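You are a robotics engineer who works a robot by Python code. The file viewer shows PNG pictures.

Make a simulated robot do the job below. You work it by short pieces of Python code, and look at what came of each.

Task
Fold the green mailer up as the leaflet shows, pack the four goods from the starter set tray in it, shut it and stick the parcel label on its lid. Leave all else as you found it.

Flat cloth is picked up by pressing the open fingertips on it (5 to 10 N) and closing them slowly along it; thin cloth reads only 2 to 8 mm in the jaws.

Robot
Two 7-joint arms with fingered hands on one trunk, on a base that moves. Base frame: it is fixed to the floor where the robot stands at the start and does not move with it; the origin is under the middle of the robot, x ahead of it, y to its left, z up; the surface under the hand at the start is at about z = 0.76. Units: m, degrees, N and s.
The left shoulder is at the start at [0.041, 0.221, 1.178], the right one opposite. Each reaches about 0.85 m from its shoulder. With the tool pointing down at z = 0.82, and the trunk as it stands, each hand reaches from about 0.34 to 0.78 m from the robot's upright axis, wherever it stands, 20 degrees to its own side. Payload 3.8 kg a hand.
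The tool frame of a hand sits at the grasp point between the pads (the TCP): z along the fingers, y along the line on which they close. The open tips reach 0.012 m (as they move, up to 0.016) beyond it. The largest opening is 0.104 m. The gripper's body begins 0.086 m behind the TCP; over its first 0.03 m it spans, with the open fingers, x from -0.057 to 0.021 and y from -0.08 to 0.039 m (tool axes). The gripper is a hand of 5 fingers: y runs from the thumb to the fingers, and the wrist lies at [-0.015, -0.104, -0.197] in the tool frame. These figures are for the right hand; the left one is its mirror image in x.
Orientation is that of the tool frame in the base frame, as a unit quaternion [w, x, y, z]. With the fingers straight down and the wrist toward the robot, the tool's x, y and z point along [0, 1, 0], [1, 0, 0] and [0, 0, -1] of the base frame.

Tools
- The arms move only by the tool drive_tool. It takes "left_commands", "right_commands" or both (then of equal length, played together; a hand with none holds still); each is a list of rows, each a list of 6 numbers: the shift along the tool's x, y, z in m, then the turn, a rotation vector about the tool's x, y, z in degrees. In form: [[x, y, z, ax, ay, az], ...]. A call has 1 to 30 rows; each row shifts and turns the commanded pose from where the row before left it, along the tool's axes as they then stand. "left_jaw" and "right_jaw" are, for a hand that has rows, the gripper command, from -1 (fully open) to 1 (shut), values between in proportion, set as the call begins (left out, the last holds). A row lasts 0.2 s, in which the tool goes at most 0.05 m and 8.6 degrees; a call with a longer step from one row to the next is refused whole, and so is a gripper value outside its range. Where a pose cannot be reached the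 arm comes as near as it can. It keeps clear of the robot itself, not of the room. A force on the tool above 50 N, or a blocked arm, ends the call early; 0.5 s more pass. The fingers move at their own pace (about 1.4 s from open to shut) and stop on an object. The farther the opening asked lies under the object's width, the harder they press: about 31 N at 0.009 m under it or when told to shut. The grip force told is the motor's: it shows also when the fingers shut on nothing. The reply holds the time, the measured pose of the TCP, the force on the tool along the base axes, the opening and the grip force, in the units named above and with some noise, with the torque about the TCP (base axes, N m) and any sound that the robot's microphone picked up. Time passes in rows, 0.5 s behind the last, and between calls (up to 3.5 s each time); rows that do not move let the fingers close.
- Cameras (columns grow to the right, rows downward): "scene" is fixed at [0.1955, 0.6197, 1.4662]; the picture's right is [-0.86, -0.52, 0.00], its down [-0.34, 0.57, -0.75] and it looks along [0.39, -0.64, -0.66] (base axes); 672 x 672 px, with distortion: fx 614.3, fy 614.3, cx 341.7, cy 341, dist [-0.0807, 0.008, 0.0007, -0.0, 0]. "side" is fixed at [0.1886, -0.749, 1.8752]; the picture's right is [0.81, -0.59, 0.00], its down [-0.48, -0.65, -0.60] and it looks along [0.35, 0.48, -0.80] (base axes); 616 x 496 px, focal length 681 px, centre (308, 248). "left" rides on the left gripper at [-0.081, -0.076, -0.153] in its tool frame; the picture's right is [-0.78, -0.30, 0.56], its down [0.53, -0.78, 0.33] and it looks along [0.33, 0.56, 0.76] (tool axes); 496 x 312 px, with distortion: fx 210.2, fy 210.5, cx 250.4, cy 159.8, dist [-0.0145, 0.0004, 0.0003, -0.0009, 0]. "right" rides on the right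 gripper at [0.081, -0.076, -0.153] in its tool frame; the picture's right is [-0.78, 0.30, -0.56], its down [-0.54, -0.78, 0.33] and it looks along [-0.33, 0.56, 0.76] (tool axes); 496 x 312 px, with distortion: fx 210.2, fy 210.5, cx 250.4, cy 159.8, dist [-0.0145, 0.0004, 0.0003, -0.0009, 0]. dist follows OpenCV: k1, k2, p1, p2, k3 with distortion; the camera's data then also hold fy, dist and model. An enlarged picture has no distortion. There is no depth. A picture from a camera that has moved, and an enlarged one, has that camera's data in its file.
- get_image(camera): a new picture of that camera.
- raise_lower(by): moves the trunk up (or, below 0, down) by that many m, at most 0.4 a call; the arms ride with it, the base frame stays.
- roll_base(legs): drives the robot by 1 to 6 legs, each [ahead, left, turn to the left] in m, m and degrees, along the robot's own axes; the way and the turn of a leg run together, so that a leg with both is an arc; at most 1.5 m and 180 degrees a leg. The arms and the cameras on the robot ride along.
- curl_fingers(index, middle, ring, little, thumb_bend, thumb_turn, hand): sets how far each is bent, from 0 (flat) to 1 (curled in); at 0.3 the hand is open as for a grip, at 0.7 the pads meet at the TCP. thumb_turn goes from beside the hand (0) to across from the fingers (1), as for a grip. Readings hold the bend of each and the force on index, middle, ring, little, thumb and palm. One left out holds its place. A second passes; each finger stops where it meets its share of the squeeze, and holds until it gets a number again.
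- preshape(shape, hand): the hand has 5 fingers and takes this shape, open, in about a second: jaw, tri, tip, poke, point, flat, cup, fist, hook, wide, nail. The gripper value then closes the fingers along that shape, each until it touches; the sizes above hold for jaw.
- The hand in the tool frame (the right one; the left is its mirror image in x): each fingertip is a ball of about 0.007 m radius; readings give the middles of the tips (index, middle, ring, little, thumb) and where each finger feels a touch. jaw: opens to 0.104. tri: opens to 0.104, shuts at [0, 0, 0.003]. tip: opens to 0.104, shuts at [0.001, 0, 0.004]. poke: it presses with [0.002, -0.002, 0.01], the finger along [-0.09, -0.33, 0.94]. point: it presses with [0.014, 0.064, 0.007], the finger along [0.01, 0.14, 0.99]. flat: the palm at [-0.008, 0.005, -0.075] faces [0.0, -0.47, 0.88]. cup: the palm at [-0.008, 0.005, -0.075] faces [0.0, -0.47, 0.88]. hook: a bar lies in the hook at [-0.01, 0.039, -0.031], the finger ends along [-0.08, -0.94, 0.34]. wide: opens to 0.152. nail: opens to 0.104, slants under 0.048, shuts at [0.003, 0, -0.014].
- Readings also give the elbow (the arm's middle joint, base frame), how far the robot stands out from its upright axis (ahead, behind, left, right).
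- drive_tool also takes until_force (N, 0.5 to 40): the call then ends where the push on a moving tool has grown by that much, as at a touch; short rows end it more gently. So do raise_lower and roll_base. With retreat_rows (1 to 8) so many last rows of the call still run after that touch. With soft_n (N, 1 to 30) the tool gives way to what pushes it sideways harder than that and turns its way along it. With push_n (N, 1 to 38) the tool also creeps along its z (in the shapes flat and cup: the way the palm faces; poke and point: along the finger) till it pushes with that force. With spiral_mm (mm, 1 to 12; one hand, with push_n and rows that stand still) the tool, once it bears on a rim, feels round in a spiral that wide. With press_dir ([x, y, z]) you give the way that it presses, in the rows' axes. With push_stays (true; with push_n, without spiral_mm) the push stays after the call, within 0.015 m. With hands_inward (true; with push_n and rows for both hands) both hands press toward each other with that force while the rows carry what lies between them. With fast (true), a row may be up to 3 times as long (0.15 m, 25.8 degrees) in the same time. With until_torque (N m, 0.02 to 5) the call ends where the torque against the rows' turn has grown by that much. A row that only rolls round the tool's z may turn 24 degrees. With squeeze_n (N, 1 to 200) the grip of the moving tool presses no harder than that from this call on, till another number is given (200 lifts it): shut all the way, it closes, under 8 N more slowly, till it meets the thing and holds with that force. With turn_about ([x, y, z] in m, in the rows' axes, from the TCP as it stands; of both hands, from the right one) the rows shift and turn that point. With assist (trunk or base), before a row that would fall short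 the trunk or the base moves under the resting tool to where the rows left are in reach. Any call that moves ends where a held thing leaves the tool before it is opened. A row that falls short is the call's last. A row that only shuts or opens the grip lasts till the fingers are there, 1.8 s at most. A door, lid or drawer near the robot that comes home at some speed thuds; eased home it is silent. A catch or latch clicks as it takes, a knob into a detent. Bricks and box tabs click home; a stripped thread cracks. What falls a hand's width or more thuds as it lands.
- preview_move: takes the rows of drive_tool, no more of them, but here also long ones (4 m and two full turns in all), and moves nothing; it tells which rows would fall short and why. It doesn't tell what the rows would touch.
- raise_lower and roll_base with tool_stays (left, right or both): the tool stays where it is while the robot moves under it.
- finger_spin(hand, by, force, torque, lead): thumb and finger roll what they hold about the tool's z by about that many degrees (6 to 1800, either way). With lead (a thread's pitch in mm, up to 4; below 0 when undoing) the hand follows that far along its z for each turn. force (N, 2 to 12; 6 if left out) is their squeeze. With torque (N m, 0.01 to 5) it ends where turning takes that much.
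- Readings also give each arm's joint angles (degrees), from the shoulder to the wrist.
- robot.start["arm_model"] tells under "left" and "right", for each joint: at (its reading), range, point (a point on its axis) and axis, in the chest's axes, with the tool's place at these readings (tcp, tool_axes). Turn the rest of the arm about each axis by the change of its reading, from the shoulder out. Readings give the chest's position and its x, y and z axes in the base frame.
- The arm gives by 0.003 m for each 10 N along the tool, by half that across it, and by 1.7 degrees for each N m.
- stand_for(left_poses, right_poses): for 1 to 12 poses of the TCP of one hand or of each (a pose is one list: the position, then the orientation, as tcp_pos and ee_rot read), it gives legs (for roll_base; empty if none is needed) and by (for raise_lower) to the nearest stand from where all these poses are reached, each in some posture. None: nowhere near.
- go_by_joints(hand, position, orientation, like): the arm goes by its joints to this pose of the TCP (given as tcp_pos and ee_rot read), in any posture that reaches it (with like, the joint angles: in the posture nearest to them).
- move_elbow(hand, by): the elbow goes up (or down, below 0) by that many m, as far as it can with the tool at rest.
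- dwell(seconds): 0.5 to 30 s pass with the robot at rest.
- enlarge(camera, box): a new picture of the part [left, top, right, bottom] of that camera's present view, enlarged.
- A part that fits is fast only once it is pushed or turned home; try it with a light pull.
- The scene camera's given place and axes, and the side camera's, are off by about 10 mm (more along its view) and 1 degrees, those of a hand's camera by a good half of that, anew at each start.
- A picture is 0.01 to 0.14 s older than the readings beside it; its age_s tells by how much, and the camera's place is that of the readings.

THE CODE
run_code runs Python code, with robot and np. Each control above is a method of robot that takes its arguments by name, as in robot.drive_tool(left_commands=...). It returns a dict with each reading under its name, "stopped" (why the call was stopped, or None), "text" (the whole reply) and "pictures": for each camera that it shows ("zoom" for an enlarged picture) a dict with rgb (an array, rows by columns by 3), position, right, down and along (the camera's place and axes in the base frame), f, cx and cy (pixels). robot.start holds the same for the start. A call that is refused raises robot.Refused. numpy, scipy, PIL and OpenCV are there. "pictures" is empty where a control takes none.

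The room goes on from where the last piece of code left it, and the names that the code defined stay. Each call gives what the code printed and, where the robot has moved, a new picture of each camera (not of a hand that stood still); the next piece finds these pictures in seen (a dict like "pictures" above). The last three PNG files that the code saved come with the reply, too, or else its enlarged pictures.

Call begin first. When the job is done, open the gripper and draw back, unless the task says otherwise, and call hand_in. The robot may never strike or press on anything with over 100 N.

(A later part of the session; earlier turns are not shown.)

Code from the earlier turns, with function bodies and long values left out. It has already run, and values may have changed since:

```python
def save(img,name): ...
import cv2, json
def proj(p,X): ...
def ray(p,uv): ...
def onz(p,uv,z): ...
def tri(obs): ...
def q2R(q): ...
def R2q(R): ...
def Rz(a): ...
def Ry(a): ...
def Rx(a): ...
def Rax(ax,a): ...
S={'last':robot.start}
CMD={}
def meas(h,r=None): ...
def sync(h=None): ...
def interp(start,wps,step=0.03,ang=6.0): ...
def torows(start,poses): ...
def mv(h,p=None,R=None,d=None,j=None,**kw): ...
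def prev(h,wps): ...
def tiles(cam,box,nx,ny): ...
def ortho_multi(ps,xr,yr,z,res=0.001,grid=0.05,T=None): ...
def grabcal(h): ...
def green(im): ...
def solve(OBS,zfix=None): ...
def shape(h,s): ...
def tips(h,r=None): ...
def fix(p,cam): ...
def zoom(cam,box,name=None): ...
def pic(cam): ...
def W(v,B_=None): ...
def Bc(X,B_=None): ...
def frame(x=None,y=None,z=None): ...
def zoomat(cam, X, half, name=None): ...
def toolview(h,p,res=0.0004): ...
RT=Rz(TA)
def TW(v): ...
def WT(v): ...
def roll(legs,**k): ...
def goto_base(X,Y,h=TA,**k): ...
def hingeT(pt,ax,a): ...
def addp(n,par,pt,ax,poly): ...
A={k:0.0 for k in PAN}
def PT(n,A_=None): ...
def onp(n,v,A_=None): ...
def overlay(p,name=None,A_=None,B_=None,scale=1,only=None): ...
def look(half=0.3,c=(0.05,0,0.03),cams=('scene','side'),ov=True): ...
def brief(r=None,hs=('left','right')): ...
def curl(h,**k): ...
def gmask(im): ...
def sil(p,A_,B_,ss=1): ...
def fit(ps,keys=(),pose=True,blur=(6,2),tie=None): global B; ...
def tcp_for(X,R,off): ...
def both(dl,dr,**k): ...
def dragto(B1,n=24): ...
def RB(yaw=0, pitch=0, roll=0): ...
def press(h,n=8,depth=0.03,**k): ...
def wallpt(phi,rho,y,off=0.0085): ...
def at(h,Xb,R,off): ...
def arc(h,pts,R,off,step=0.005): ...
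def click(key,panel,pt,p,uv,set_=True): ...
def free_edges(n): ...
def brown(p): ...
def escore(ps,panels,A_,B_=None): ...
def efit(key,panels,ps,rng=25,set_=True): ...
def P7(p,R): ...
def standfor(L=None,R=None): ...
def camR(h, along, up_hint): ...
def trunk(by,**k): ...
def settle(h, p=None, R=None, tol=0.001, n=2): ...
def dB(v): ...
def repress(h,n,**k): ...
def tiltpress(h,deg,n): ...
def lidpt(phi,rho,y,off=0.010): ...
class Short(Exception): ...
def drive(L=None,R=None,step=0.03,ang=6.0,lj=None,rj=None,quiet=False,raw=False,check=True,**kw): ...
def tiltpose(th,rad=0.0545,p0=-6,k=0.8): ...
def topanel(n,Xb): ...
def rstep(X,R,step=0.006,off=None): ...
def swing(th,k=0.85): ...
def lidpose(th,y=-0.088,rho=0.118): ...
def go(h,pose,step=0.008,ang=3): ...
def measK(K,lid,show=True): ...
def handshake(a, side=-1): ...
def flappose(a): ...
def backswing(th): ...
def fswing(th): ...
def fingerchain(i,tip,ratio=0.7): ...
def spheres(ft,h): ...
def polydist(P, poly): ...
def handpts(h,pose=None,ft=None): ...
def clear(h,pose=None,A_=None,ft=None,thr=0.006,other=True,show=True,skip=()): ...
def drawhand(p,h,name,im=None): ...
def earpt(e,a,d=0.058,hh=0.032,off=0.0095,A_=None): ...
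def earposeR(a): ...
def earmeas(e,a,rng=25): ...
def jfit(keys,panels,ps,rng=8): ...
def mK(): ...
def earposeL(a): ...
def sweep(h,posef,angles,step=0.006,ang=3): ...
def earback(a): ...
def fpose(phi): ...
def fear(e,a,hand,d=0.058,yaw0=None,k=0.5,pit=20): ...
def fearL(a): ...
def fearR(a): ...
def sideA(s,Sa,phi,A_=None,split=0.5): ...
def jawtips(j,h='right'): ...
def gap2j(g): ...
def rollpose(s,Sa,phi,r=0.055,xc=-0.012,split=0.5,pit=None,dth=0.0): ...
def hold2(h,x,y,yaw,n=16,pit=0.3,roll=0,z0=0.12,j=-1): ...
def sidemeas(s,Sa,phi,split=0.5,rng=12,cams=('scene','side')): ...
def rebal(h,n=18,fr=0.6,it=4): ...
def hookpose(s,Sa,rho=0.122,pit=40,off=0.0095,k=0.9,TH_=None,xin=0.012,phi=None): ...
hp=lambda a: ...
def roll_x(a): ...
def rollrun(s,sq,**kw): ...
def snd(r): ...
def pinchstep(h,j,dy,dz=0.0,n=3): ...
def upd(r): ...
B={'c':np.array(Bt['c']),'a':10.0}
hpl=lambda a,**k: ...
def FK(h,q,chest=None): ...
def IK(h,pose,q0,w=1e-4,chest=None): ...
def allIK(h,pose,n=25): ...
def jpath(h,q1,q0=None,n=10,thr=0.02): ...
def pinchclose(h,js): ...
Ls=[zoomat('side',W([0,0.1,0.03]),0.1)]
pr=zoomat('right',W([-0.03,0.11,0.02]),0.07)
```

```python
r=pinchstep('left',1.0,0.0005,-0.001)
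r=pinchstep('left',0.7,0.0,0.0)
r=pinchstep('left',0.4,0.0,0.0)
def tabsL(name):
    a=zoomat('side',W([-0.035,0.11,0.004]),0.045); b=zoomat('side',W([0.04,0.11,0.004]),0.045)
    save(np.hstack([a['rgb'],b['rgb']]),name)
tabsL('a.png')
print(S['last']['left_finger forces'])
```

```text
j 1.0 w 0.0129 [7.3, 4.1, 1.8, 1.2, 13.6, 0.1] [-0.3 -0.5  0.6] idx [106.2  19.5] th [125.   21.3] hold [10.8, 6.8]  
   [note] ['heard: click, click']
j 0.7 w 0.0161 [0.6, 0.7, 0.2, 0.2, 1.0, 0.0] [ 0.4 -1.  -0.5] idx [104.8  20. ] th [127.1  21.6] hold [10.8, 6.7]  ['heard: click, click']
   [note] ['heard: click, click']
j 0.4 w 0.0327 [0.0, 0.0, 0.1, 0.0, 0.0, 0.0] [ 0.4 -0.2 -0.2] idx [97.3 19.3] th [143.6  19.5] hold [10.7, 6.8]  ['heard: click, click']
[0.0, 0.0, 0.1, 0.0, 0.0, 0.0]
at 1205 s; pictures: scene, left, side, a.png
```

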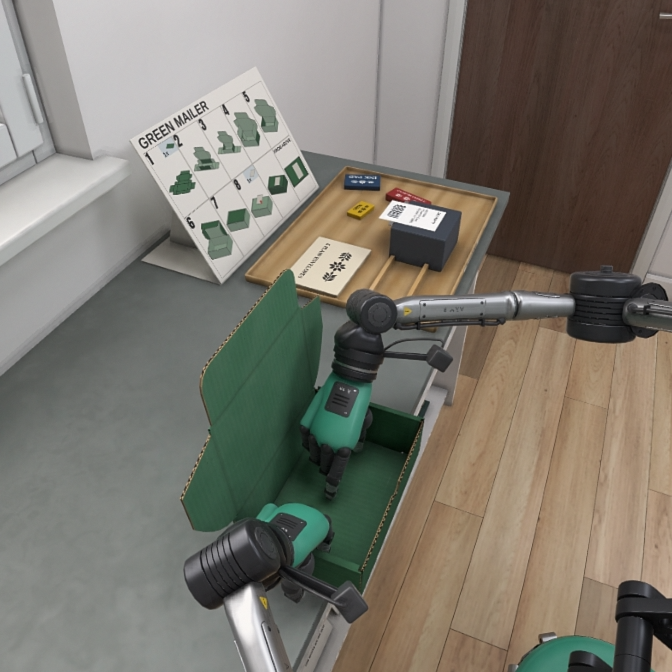

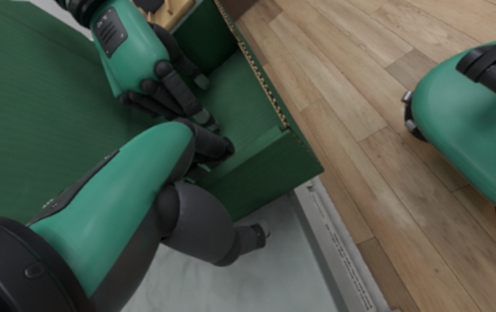

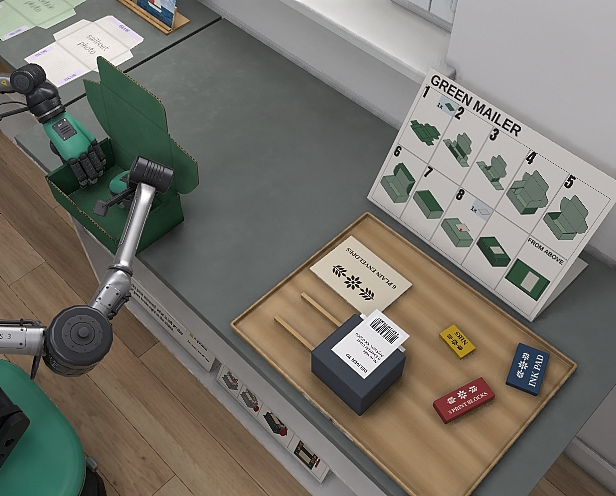

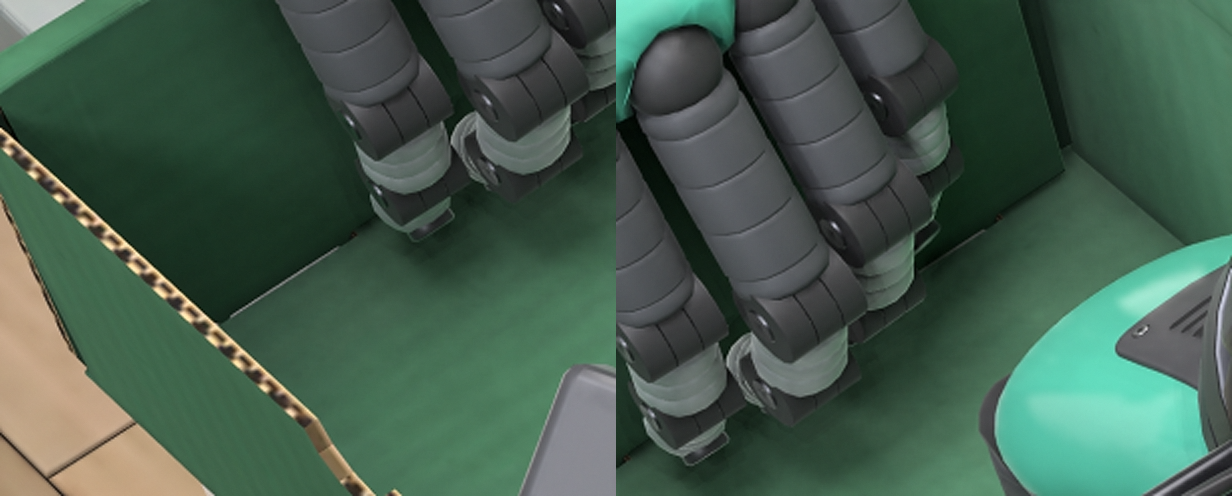

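```python
A.update(sideA('L',90,180))
mv('left',d=[0,0,0.105],step=0.015)
mv('right',d=[0,0,0.028],step=0.006); sync('right')
mv('right',d=[0,0,0.10]); 
drive(L=[(W([-0.04,0.22,0.15]),CMD['left'][1])],R=[(W([-0.03,-0.22,0.15]),CMD['right'][1])])
def tabs(name):
    im=[zoomat('side',W([-0.04,0.11,0.004]),0.03)['rgb'],zoomat('side',W([0.04,0.11,0.004]),0.03)['rgb'],zoomat('scene',W([0.04,-0.11,0.004]),0.03)['rgb'],zoomat('scene',W([-0.04,-0.11,0.004]),0.03)['rgb']]
    im=[cv2.resize(i[(i.shape[0]-496)//2:(i.shape[0]+496)//2,(i.shape[1]-616)//2:(i.shape[1]+616)//2],(616,496)) for i in im]
    im=np.vstack([np.hstack(im[:2]),np.hstack(im[2:])]).astype(float)
    save(np.clip((im/255)**0.7*290,0,255).astype(np.uint8),name)
tabs('a.png')
ps=[zoomat(c,W([0.03,0,0.08]),0.25) for c in ('scene','side')]
fit(ps,keys=('K','lid'))
overlay(ps[0],'b.png'); overlay(ps[1],'c.png')
```

```text
L box [-14.2 119.5 129.3] err [-2.3  0.4  1.9] 0.2d Fbox [-0.3  0.  -0.6] w 0.0327 ff [0.0, 0.0, 0.1, 0.0, 0.0, 0.1]
R box [  6.5 -45.4  14.6] err [0. 0. 0.] 0.0d Fbox [0.  1.5 0.3] w 0.0784 ff [0.0, 0.0, 0.0, 0.1, 0.1, 0.0]
  >> stopped in row 3 (right hand): the held thing left the tool; the commanded pose is now the measured one
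R box [  8.1 -44.8 115.8] err [1.5 0.8 1.2] 0.2d Fbox [-0.2 -0.2 -1.3] w 0.0785 ff [0.1, 0.0, 0.0, 0.0, 0.0, 0.0]
L box [-41.3 219.8 150.3] err [-1.3 -0.4  0.3] 0.2d Fbox [-0.1 -0.3  0.1] w 0.0327 ff [0.0, 0.0, 0.1, 0.1, 0.0, 0.1]
R box [ -30.6 -220.4  149.3] err [-0.6 -0.4 -0.7] 0.1d Fbox [0.1 0.7 0.4] w 0.0785 ff [0.0, 0.0, 0.0, 0.0, 0.0, 0.1]
B [0.4586 0.1611 0.76  ] 8.7 {'K': np.float64(88.3), 'lid': np.float64(-4.0)}
at 1212 s; pictures: scene, right, left, side, a.png, b.png, c.png
```

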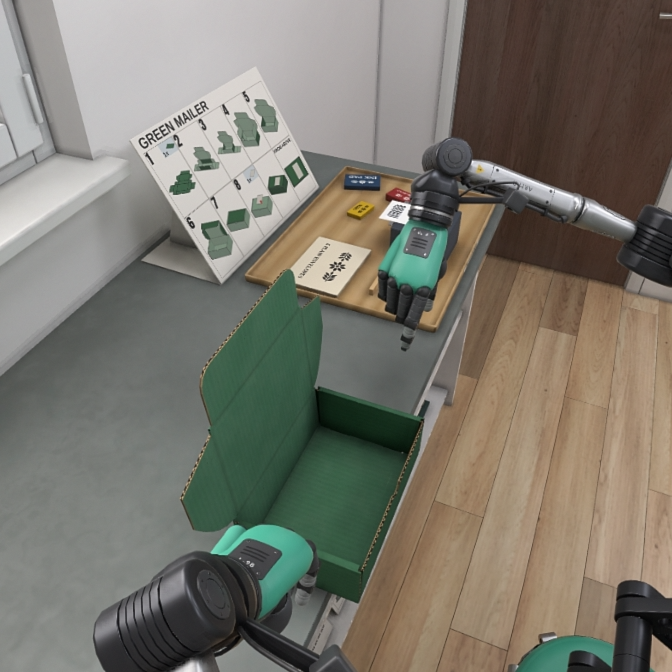

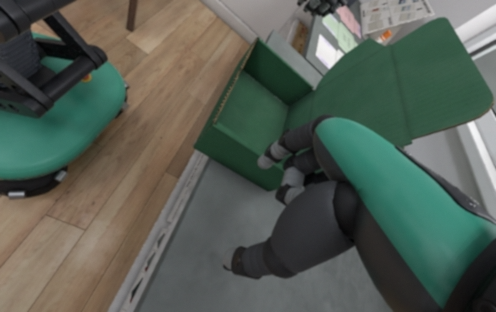

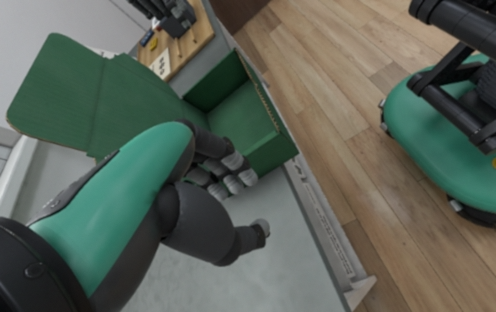

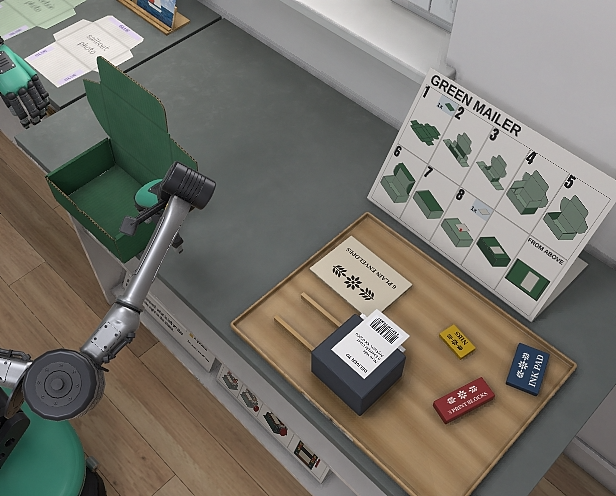

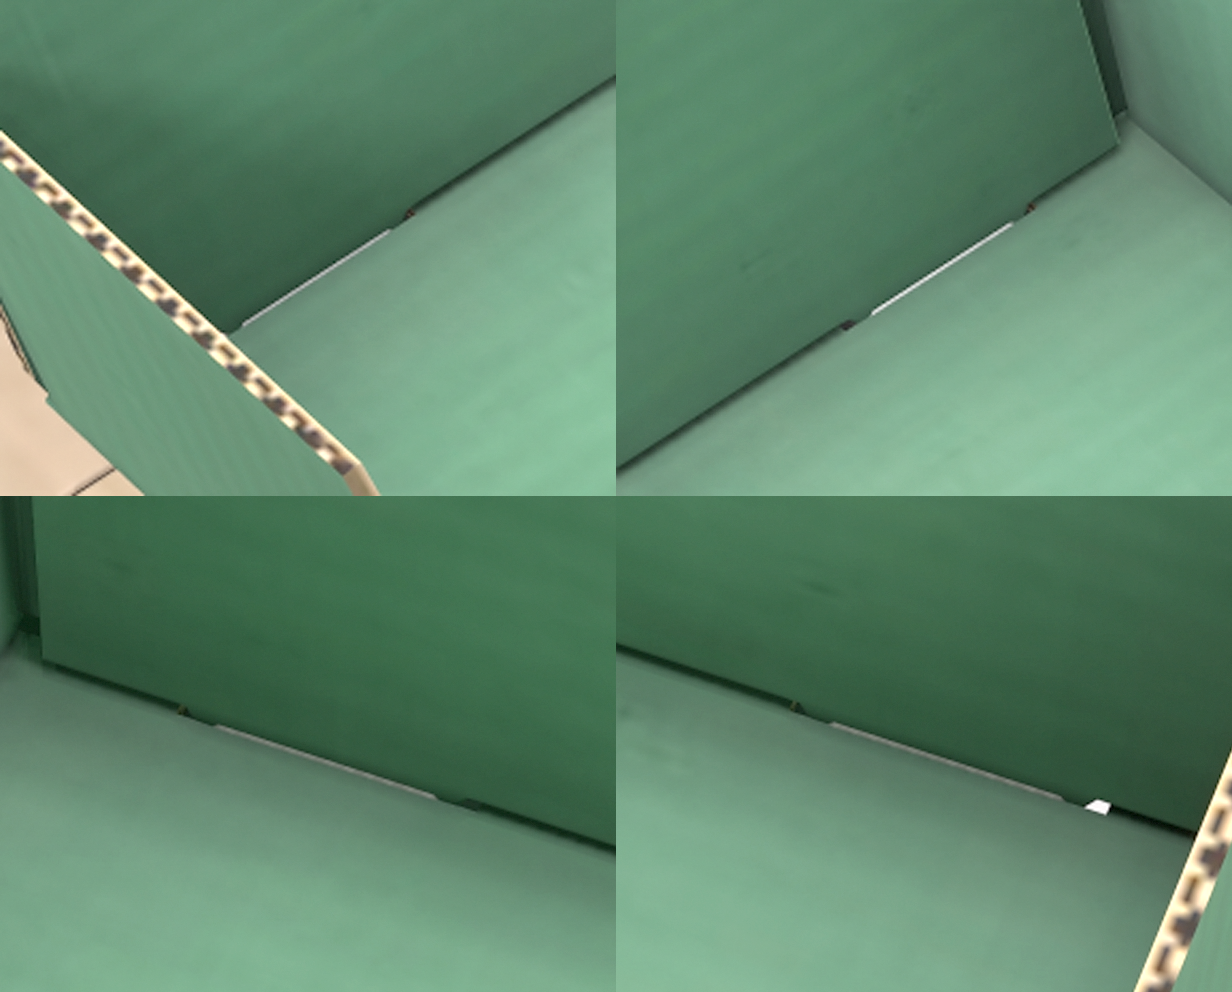

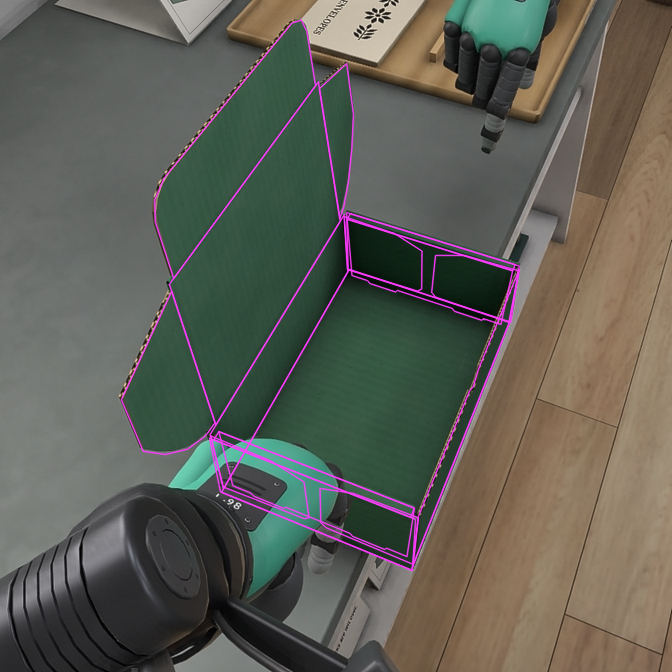

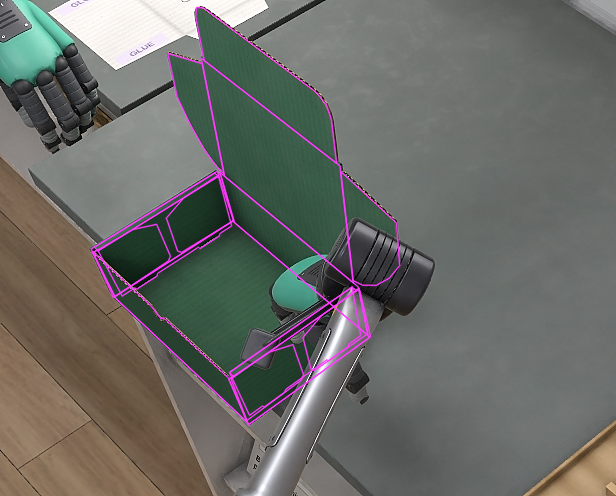

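```python
shape('right','jaw')
goto_base(0.0,0.1,tool_stays='both')
R=RB(90,0)
drive(R=[(W([-0.008,-0.1150,0.13]),R)],rj=0.25); sync('right')
drive(R=[(W([-0.008,-0.1152,0.026]),R)],step=0.012)
r=pinchstep('right',0.7,0,0); r=pinchstep('right',1.0,0,0); r=pinchstep('right',1.0,0,-0.0015); r=pinchstep('right',1.0,0,-0.0015)
r=pinchstep('right',0.7,0,0); r=pinchstep('right',0.4,0,0)
tabs('a.png')
```

```text
right jaw bend [0.3, 0.32, 0.35, 0.39, 0.33, 0.98] tips [[0.0059, 0.0582, 0.0035], [-0.0117, 0.0554, 0.004], [-0.0273, 0.0533, 0.0018], [-0.0445, 0.0486, -0.0155], [-0.0002, -0.0598, 0.0021]]
base [-0.0182, 0.096, 8.4] None
R box [  -9.6 -112.1  126.6] err [-2.1  2.6 -3.4] 0.4d Fbox [-0.2  0.6  0.1] w 0.0487 ff [0.0, 0.0, 0.0, 0.0, 0.0, 0.1]
R box [  -5.6 -117.    29.2] err [ 2.6 -1.4  3.2] 0.5d Fbox [ 0.1 -0.4 -0.4] w 0.0387 ff [0.1, 0.1, 0.0, 0.0, 0.1, 0.0]
j 0.7 w 0.0158 [0.0, 0.1, 0.1, 0.0, 0.1, 0.0] [ 0.3 -0.8  0.4] idx [-102.9   24.4] th [-131.4   25.7] hold [0.0, 0.0]  
j 1.0 w 0.0053 [10.5, 3.9, 2.4, 0.0, 16.6, 0.1] [-0.4 -0.4  0.2] idx [-106.9   24.5] th [-125.5   26.7] hold [0.1, 0.1]  
j 1.0 w 0.0052 [10.4, 3.6, 2.9, 0.0, 17.3, 0.0] [ 0.3 -0.5  1.7] idx [-107.4   24.9] th [-126.    27.5] hold [0.0, 0.0]  
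j 1.0 w 0.0051 [13.9, 3.6, 2.5, 0.0, 20.3, 0.0] [ 0.3 -1.   4.5] idx [-108.6   25.1] th [-127.5   26.9] hold [0.0, 0.0]  
j 0.7 w 0.0158 [0.0, 0.0, 0.1, 0.0, 0.0, 0.1] [0.8 0.7 0.4] idx [-102.5   24.3] th [-131.3   25. ] hold [0.0, 0.0]  
j 0.4 w 0.0307 [0.1, 0.1, 0.0, 0.0, 0.1, 0.0] [-0.  -0.9  0.3] idx [-95.4  24.3] th [-140.1   25.2] hold [0.1, 0.1]
at 1230 s; pictures: scene, right, left, side, a.png
```

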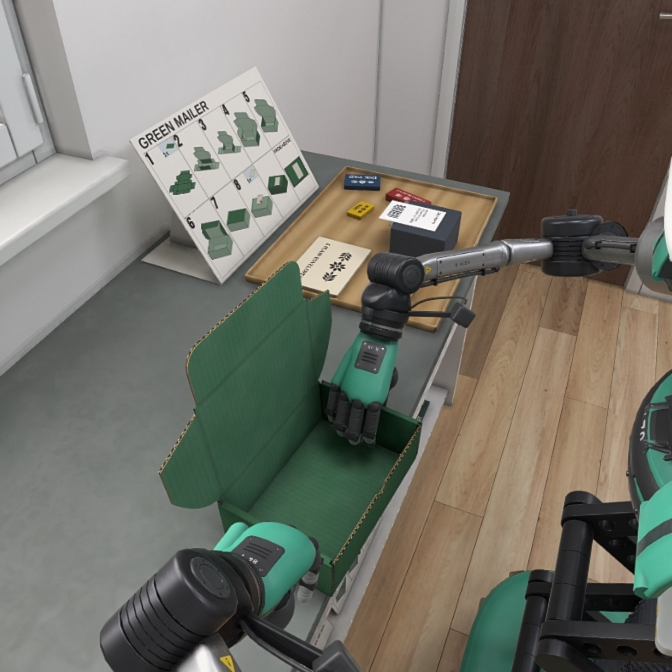

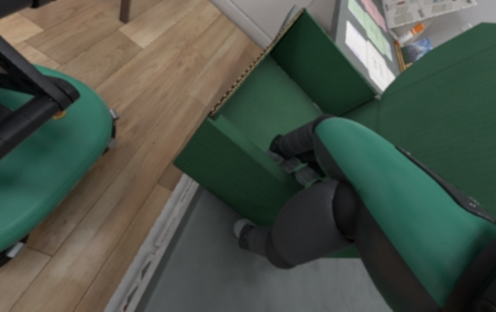

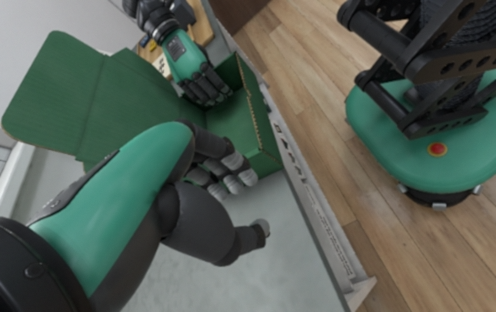

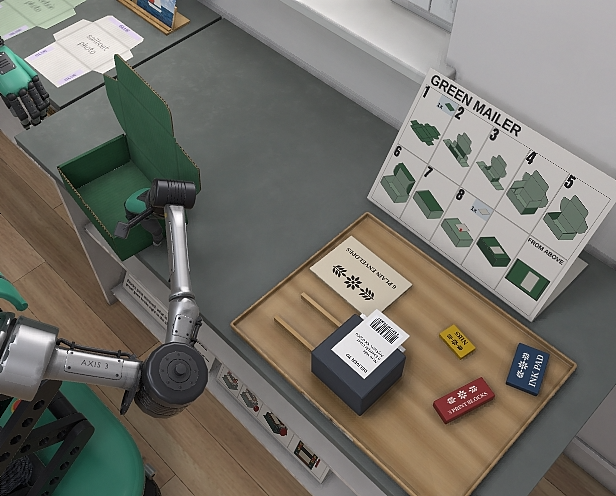

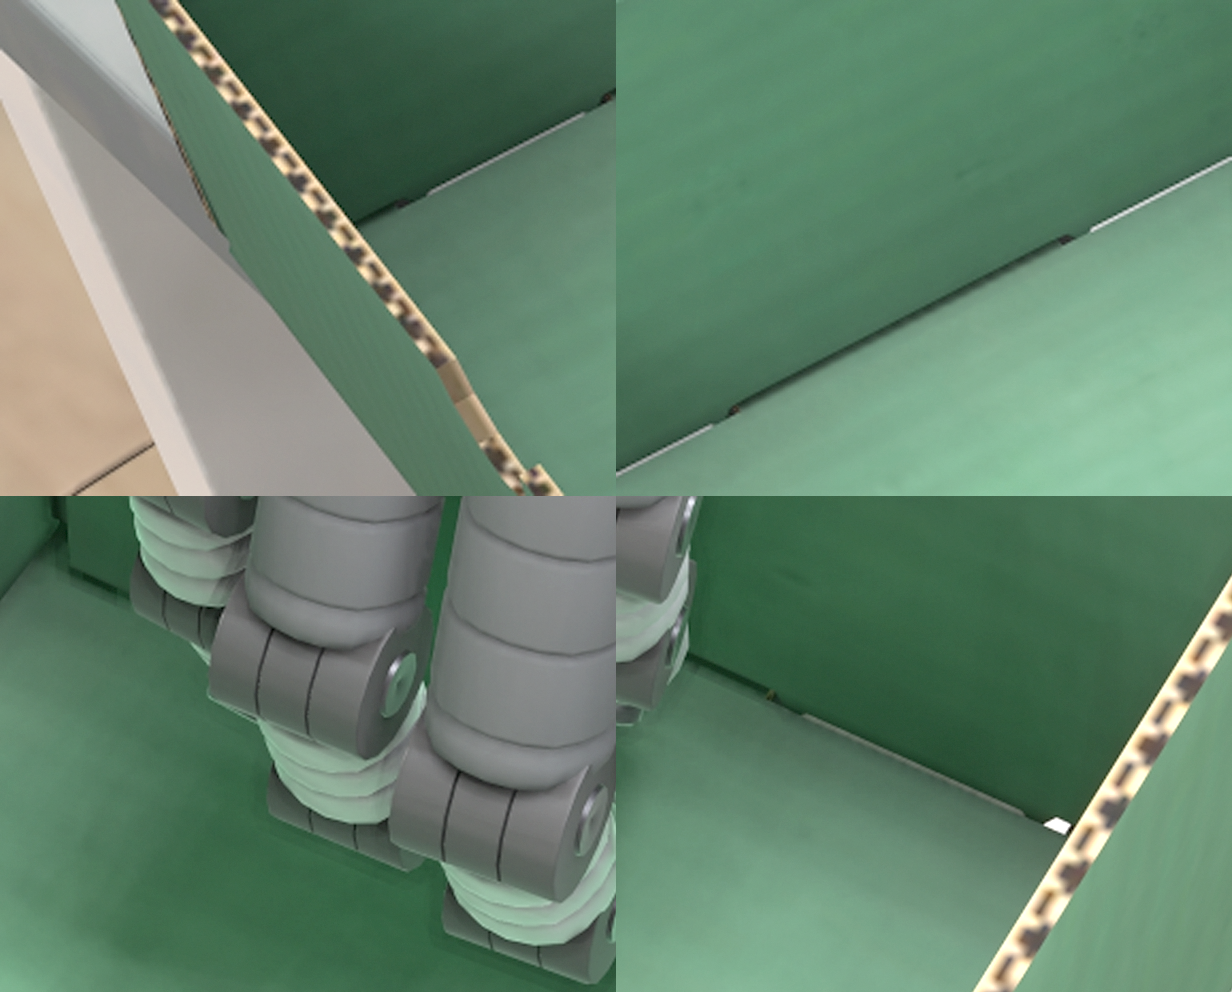

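```python
c_old=W([-0.008,-0.115,0]); B['a']=B['a']-7; B['c']=c_old-dB([-0.008,-0.115,0])
ps=[zoomat(c,W([0.03,0,0.08]),0.25) for c in ('scene','side')]
fit(ps)
r=pinchstep('right',0.7,0,0.003); r=pinchstep('right',1.0,0,0)
sync('right')
Bt={'c':TW([0.535,0.06,0.76]),'a':8.1}
pb=Bc(CMD['right'][0]); Rn=Rz(Bt['a']-B['a'])@CMD['right'][1]
drive(R=[(W(pb,Bt),Rn)],step=0.006,ang=1)
B={'c':np.array(Bt['c']),'a':8.1}
r=pinchstep('right',0.7,0,0); r=pinchstep('right',0.25,0,0)
mv('right',d=[0,0,0.11],step=0.02)
mv('right',d=dB([-0.04,-0.1,0.03]))
ps=[zoomat(c,W([0.03,0,0.08]),0.25) for c in ('scene','side')]
fit(ps,keys=('K','lid'))
overlay(ps[0],'b.png'); overlay(ps[1],'c.png')
```

```text
B [0.4744 0.1565 0.76  ] 1.16 {}
j 0.7 w 0.016 [0.1, 0.1, 0.0, 0.0, 0.1, 0.0] [-0.5 -0.3 -0.6] idx [-103.3   25.8] th [-127.2   25.9] hold [0.1, 0.0]  
j 1.0 w 0.005 [10.7, 4.8, 2.7, 0.0, 18.2, 0.0] [-0.6 -0.1  0.2] idx [-105.3   24.5] th [-125.1   26.2] hold [0.0, 0.0]  
R box [  77.6 -202.1   27.2] err [-1.   0.9 -0.8] 0.3d Fbox [-0.6 -0.4  0.2] w 0.0051 ff [11.1, 4.3, 3.4, 0.1, 18.7, 0.0]
j 0.7 w 0.0162 [0.1, 0.0, 0.0, 0.0, 0.0, 0.0] [0.3 0.9 0.1] idx [-99.  23.] th [-129.4   23.1] hold [0.0, 0.1]  
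j 0.25 w 0.0394 [0.1, 0.2, 0.1, 0.0, 0.0, 0.1] [ 0.1 -0.   0.5] idx [-87.7  23.4] th [-141.2   23.8] hold [0.0, 0.0]  
R box [  -8.  -114.   138.2] err [-0.9  0.4  0.2] 0.1d Fbox [ 0.2 -0.4 -0.1] w 0.0394 ff [0.0, 0.0, 0.0, 0.0, 0.0, 0.1]
R box [ -48.8 -214.2  168.6] err [-1.7  0.   0.6] 0.1d Fbox [-1.1 -0.6  0.3] w 0.0394 ff [0.0, 0.0, 0.0, 0.1, 0.0, 0.0]
B [0.5368 0.0603 0.76  ] 6.46 {'K': np.float64(89.0), 'lid': np.float64(-3.8)}
at 1244 s; pictures: scene, right, side, b.png, c.png
```

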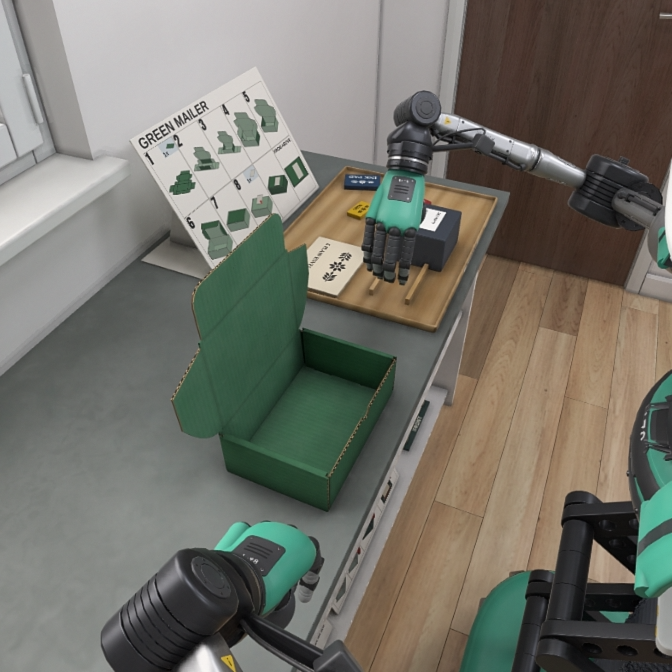

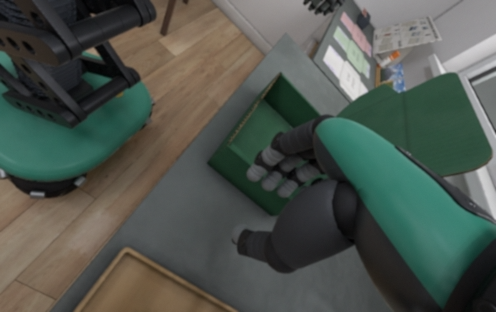

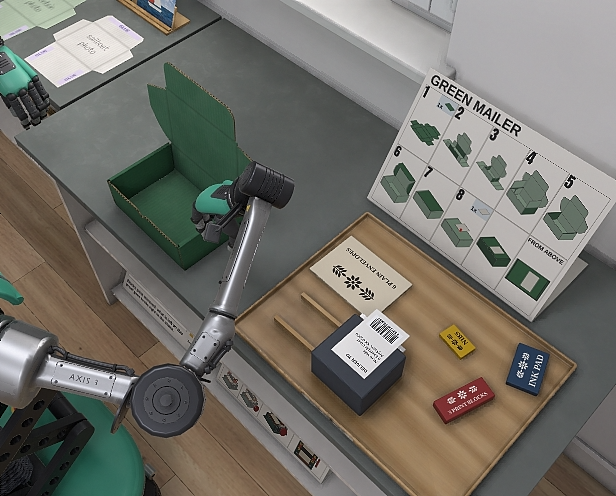

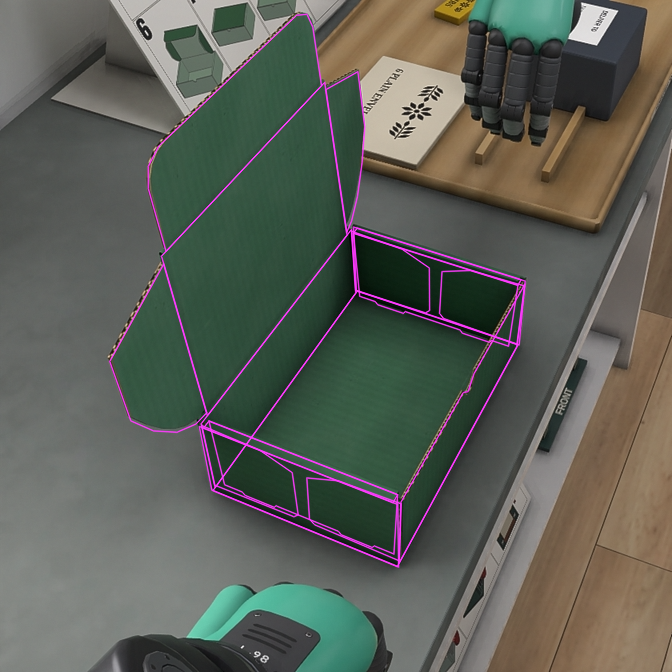

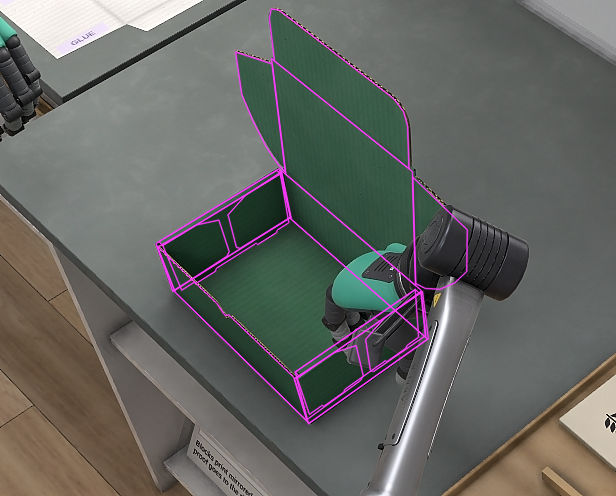

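```python
mv('right',d=dB([-0.08,0.12,0.0]))
G0={'env':[0.725,-0.213,0.77],'nib':[0.775,-0.43,0.78],'ink':[0.835,-0.545,0.78],'blk':[0.705,-0.518,0.78]}
GP={}
for k,v in G0.items():
    hf=0.115 if k=='env' else 0.07
    GP[k]=[zoomat(c,np.array(v),hf) for c in ('scene','side')]
def pad(im,H,Wd):
    o=np.zeros((H,Wd,3),np.uint8); o[:im.shape[0],:im.shape[1]]=im; return o
save(np.hstack([pad(p['rgb'],672,672) for p in GP['env']]),'a.png')
save(np.hstack([pad(p['rgb'],672,672) for p in GP['nib']]),'b.png')
save(np.vstack([np.hstack([pad(p['rgb'],672,672) for p in GP[k]]) for k in ('ink','blk')]),'c.png')
```

```text
R box [-121.6  -96.8  167.3] err [ 1.2 -0.6 -0.7] 0.3d Fbox [-0.2 -1.   0. ] w 0.0394 ff [0.0, 0.0, 0.0, 0.0, 0.0, 0.1]
at 1245 s; pictures: scene, right, side, a.png, b.png, c.png
```

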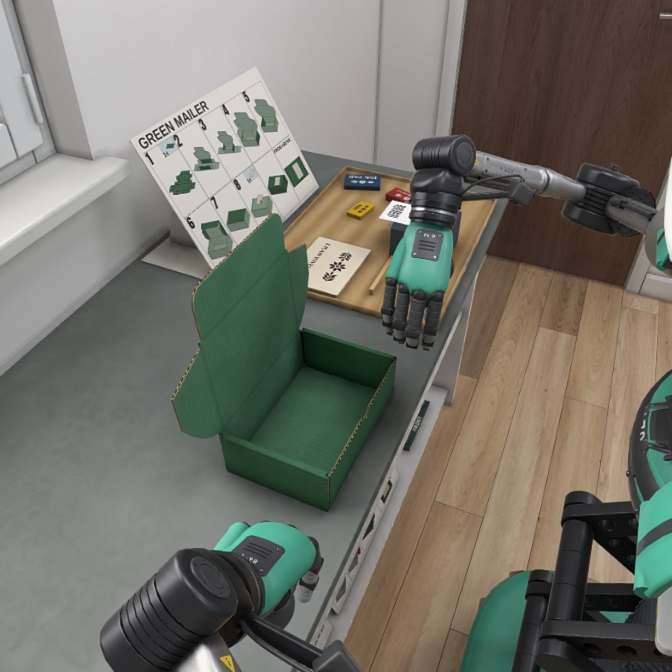

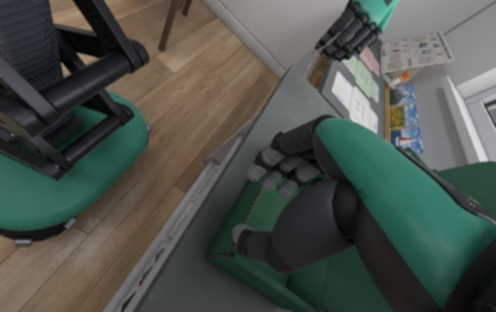

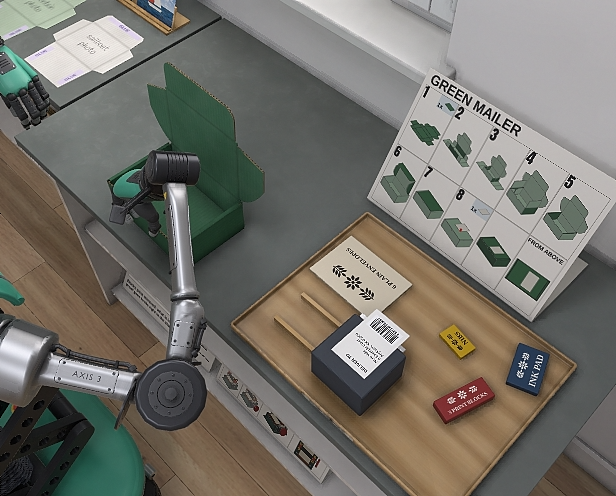

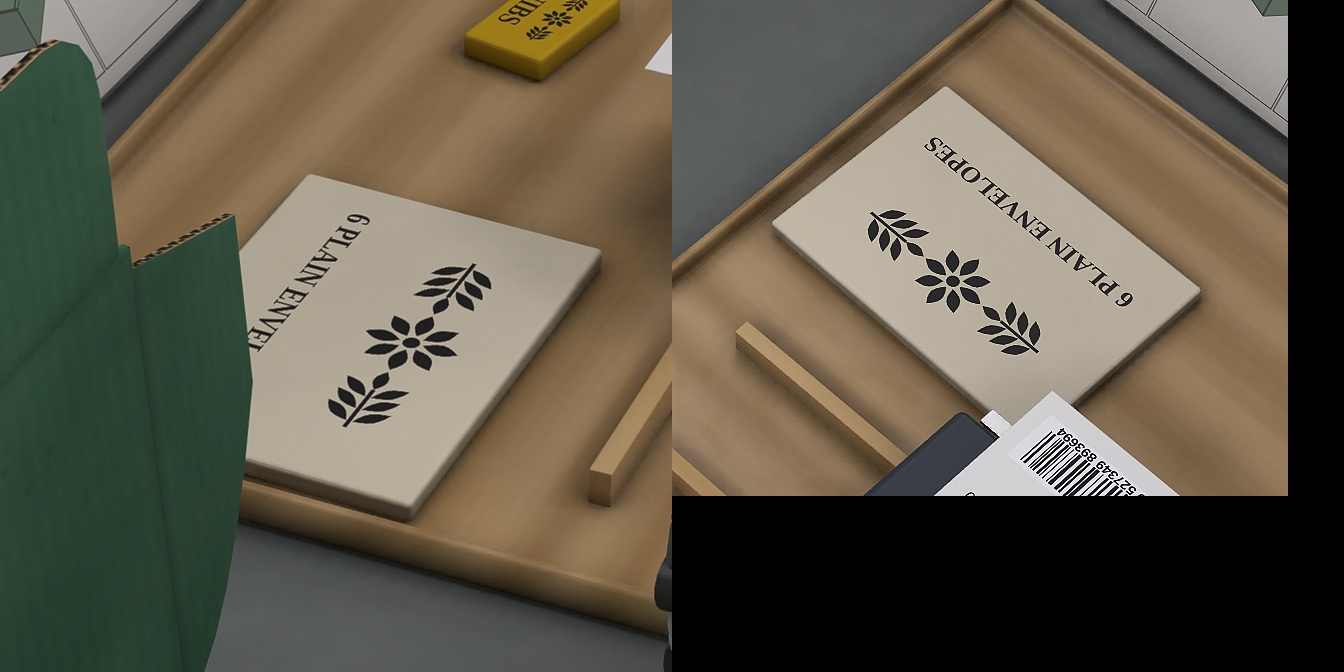

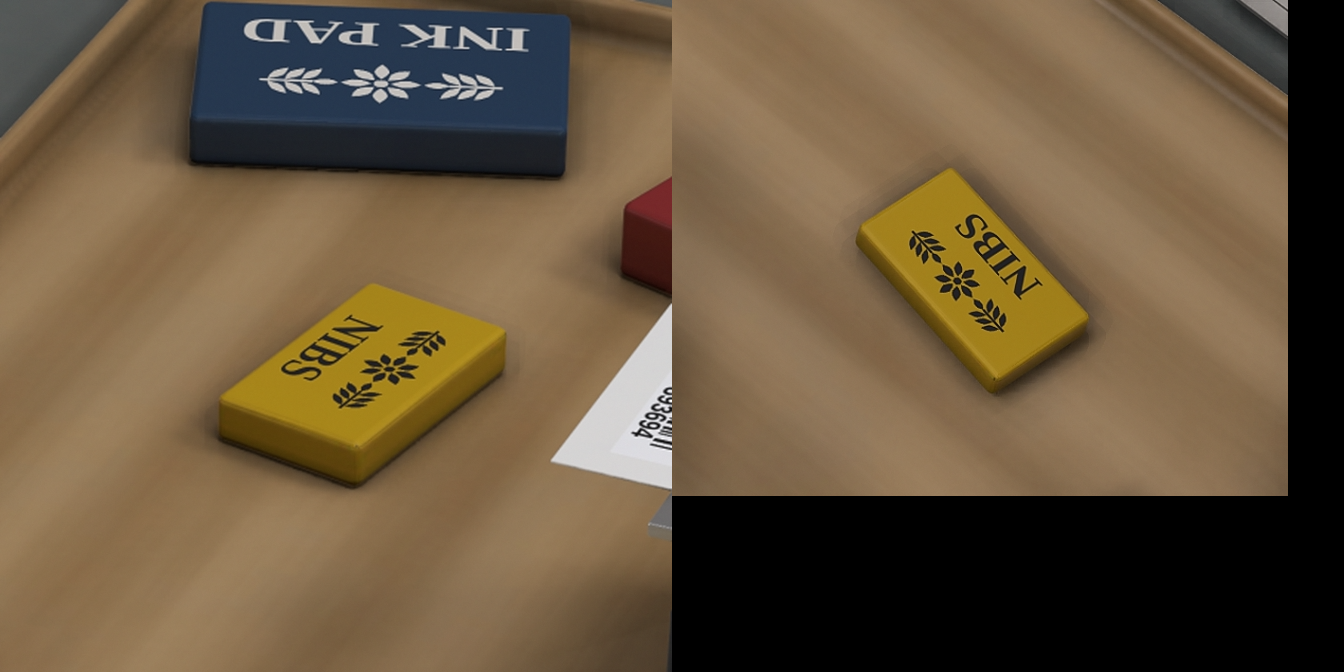

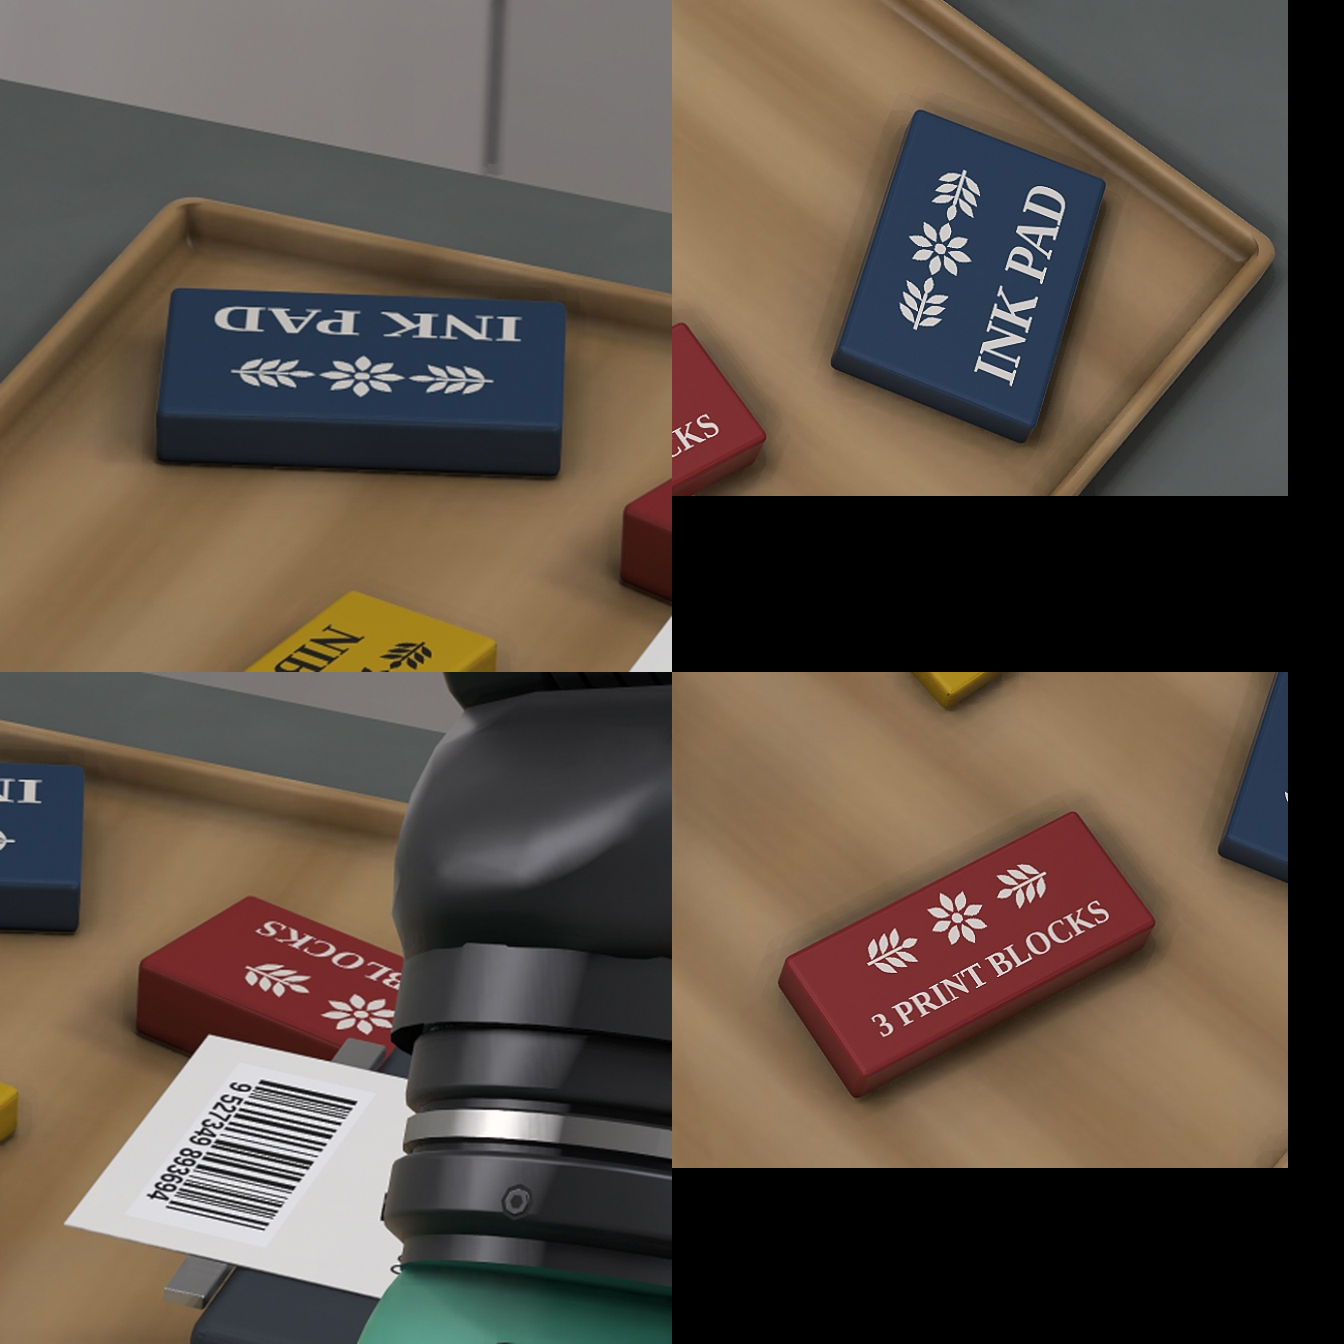

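```python
def T2(k,a,b,p=None):
    ps_=p or GP[k]
    X,e=tri([(ps_[0],a),(ps_[1],b)]); return X,e
def show(lab,X,e=None): print(lab,np.round(WT(X),4),'' if e is None else np.round(np.array(e)*1000,1))
# envelopes
X,e=T2('env',(411,343),(953-672,281)); show('env flower',X,e); ze=X[2]
X,e=T2('env',(309,176),(1199-672,290)); show('env far right',X,e)
X,e=T2('env',(413,506),(774-672,224)); show('env near left',X,e)
X,e=T2('nib',(388,369),(957-672,281)); show('nib flower',X,e); zn=X[2]
X,e=T2('ink',(362,376),(940-672,249)); show('ink flower',X,e); zi=X[2]
X,e=T2('blk',(362,1013-672),(957-672,917-672)); show('blk flower',X,e); zb=X[2]
def rect(p,uv,z):
    P=WT(onz(p,np.array(uv,float),z)); c=P.mean(0); e1=(P[1]-P[0]+P[2]-P[3])/2; e2=(P[3]-P[0]+P[2]-P[1])/2
    print(' c',np.round(c,4),'len',round(np.linalg.norm(e1),4),round(np.linalg.norm(e2),4),'dir',round(np.degrees(np.arctan2(e1[1],e1[0])),1),round(np.degrees(np.arctan2(e2[1],e2[0])),1)); return c
print('nib'); rect(GP['nib'][1],[(951-672,166),(1090-672,316),(995-672,380),(857-672,226)],zn); rect(GP['nib'][0],[(219,397),(373,282),(508,330),(357,448)],zn)
print('ink'); rect(GP['ink'][1],[(916-672,108),(834-672,346),(1031-672,424),(1107-672,180)],zi); rect(GP['ink'][0],[(157,415),(563,428),(567,301),(171,287)],zi)
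print('blk'); rect(GP['blk'][1],[(785-672,959-672),(1076-672,809-672),(1157-672,921-672),(864-672,1076-672)],zb)
print('env'); P=WT(onz(GP['env'][1],np.array([(947-672,85),(1201-672,290),(772-672,224)],float),ze)); print(P); print(WT(onz(GP['env'][0],np.array([(309,174),(602,251),(413,508)],float),ze)))
# heights: vertical edges in the scene view
def hgt(p,top,bot,ztop):
    X=onz(p,np.array([top],float),ztop)[0]; zs=np.linspace(ztop-0.04,ztop,401); uv=proj(p,np.c_[np.tile(X[:2],(401,1)),zs]); return zs[np.argmin(np.linalg.norm(uv-bot,axis=1))]
print('bottoms',hgt(GP['env'][0],(413,507),(411,523),ze),hgt(GP['nib'][0],(357,447),(356,486),zn),hgt(GP['ink'][0],(158,416),(158,463),zi),hgt(GP['blk'][0],(139,966-672),(137,1035-672),zb))
X,e=T2('env',(590,470),(736-672,331)); show('rail top end',X,e)
```

```text
env flower [ 0.6628 -0.3163  0.774 ] [0.2 0.2]
env far right [ 0.7394 -0.3994  0.7729] [0.1 0.1]
env near left [ 0.6275 -0.2348  0.7726] [0.8 0.8]
nib flower [ 0.6953 -0.5349  0.7771] [0.1 0.1]
ink flower [ 0.7418 -0.6483  0.779 ] [0.3 0.3]
blk flower [ 0.6193 -0.6069  0.7844] [0.3 0.3]
nib
Traceback (most recent call last):
  File "code156", line 15, in <module>
    print('nib'); rect(GP['nib'][1],[(951-672,166),(1090-672,316),(995-672,380),(857-672,226)],zn); rect(GP['nib'][0],[(219,397),(373,282),(508,330),(357,448)],zn)
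                  ~~~~^^^^^^^^^^^^^^^^^^^^^^^^^^^^^^^^^^^^^^^^^^^^^^^^^^^^^^^^^^^^^^^^^^^^^^^^^^^^
  File "code156", line 13, in rect
    P=WT(onz(p,np.array(uv,float),z)); c=P.mean(0); e1=(P[1]-P[0]+P[2]-P[3])/2; e2=(P[3]-P[0]+P[2]-P[1])/2
  File "code16", line 4, in WT
    def WT(v): return RT.T@np.asarray(v,float)
                      ~~~~^~~~~~~~~~~~~~~~~~~~
ValueError: matmul: Input operand 1 has a mismatch in its core dimension 0, with gufunc signature (n?,k),(k,m?)->(n?,m?) (size 4 is different from 3)
at 1245 s; pictures: none, as the robot has not moved
```

```python
def WT(v): return np.asarray(v,float)@RT
def TW(v): return np.asarray(v,float)@RT.T
print('nib'); rect(GP['nib'][1],[(951-672,166),(1090-672,316),(995-672,380),(857-672,226)],zn); rect(GP['nib'][0],[(219,397),(373,282),(508,330),(357,448)],zn)
print('ink'); rect(GP['ink'][1],[(916-672,108),(834-672,346),(1031-672,424),(1107-672,180)],zi); rect(GP['ink'][0],[(157,415),(563,428),(567,301),(171,287)],zi)
print('blk'); rect(GP['blk'][1],[(785-672,959-672),(1076-672,809-672),(1157-672,921-672),(864-672,1076-672)],zb)
print('env'); P=WT(onz(GP['env'][1],np.array([(947-672,85),(1201-672,290),(772-672,224)],float),ze)); print(P); print(WT(onz(GP['env'][0],np.array([(309,174),(602,251),(413,508)],float),ze)))
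def hgt(p,top,bot,ztop):
    X=onz(p,np.array([top],float),ztop)[0]; zs=np.linspace(ztop-0.04,ztop,401); uv=proj(p,np.c_[np.tile(X[:2],(401,1)),zs]); return zs[np.argmin(np.linalg.norm(uv-bot,axis=1))]
print('bottoms',hgt(GP['env'][0],(413,507),(411,523),ze),hgt(GP['nib'][0],(357,447),(356,486),zn),hgt(GP['ink'][0],(158,416),(158,463),zi),hgt(GP['blk'][0],(139,966-672),(137,1035-672),zb))
X,e=T2('env',(590,470),(736-672,331)); show('rail top end',X,e)
pt=zoomat('side',TW([0.62,-0.46,0.77]),0.33)
save(ortho_multi([pt],(0.40,0.88),(-0.76,-0.16),0.772,res=0.0006,T=TW),'a.png')
pl=zoomat('side',TW([0.92,-0.38,0.88]),0.2); save(pl['rgb'],'b.png')
pl=zoomat('scene',TW([0.92,-0.38,0.88]),0.2); save(pl['rgb'],'c.png')
```

```text
nib
 c [ 0.7011 -0.5361  0.7771] len 0.0588 0.0355 dir -101.2 168.8
 c [ 0.7005 -0.5351  0.7771] len 0.0591 0.0348 dir -101.4 167.8
ink
 c [ 0.7451 -0.657   0.779 ] len 0.0835 0.0555 dir -161.3 -70.1
 c [ 0.7441 -0.6561  0.779 ] len 0.0846 0.0565 dir -160.1 -70.4
blk
 c [ 0.6171 -0.614   0.7844] len 0.0992 0.0386 dir -17.8 -107.9
env
[[ 0.7449 -0.2372  0.774 ]
 [ 0.7395 -0.4004  0.774 ]
 [ 0.6271 -0.2346  0.774 ]]
[[ 0.7391 -0.3991  0.774 ]
 [ 0.6224 -0.3954  0.774 ]
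 [ 0.6255 -0.2318  0.774 ]]
bottoms 0.7674820541810046 0.7678544489093013 0.7682877265495504 0.7682391112450266
rail top end [ 0.5747 -0.2664  0.7788] [3. 3.]
at 1245 s; pictures: a.png, b.png, c.png
```

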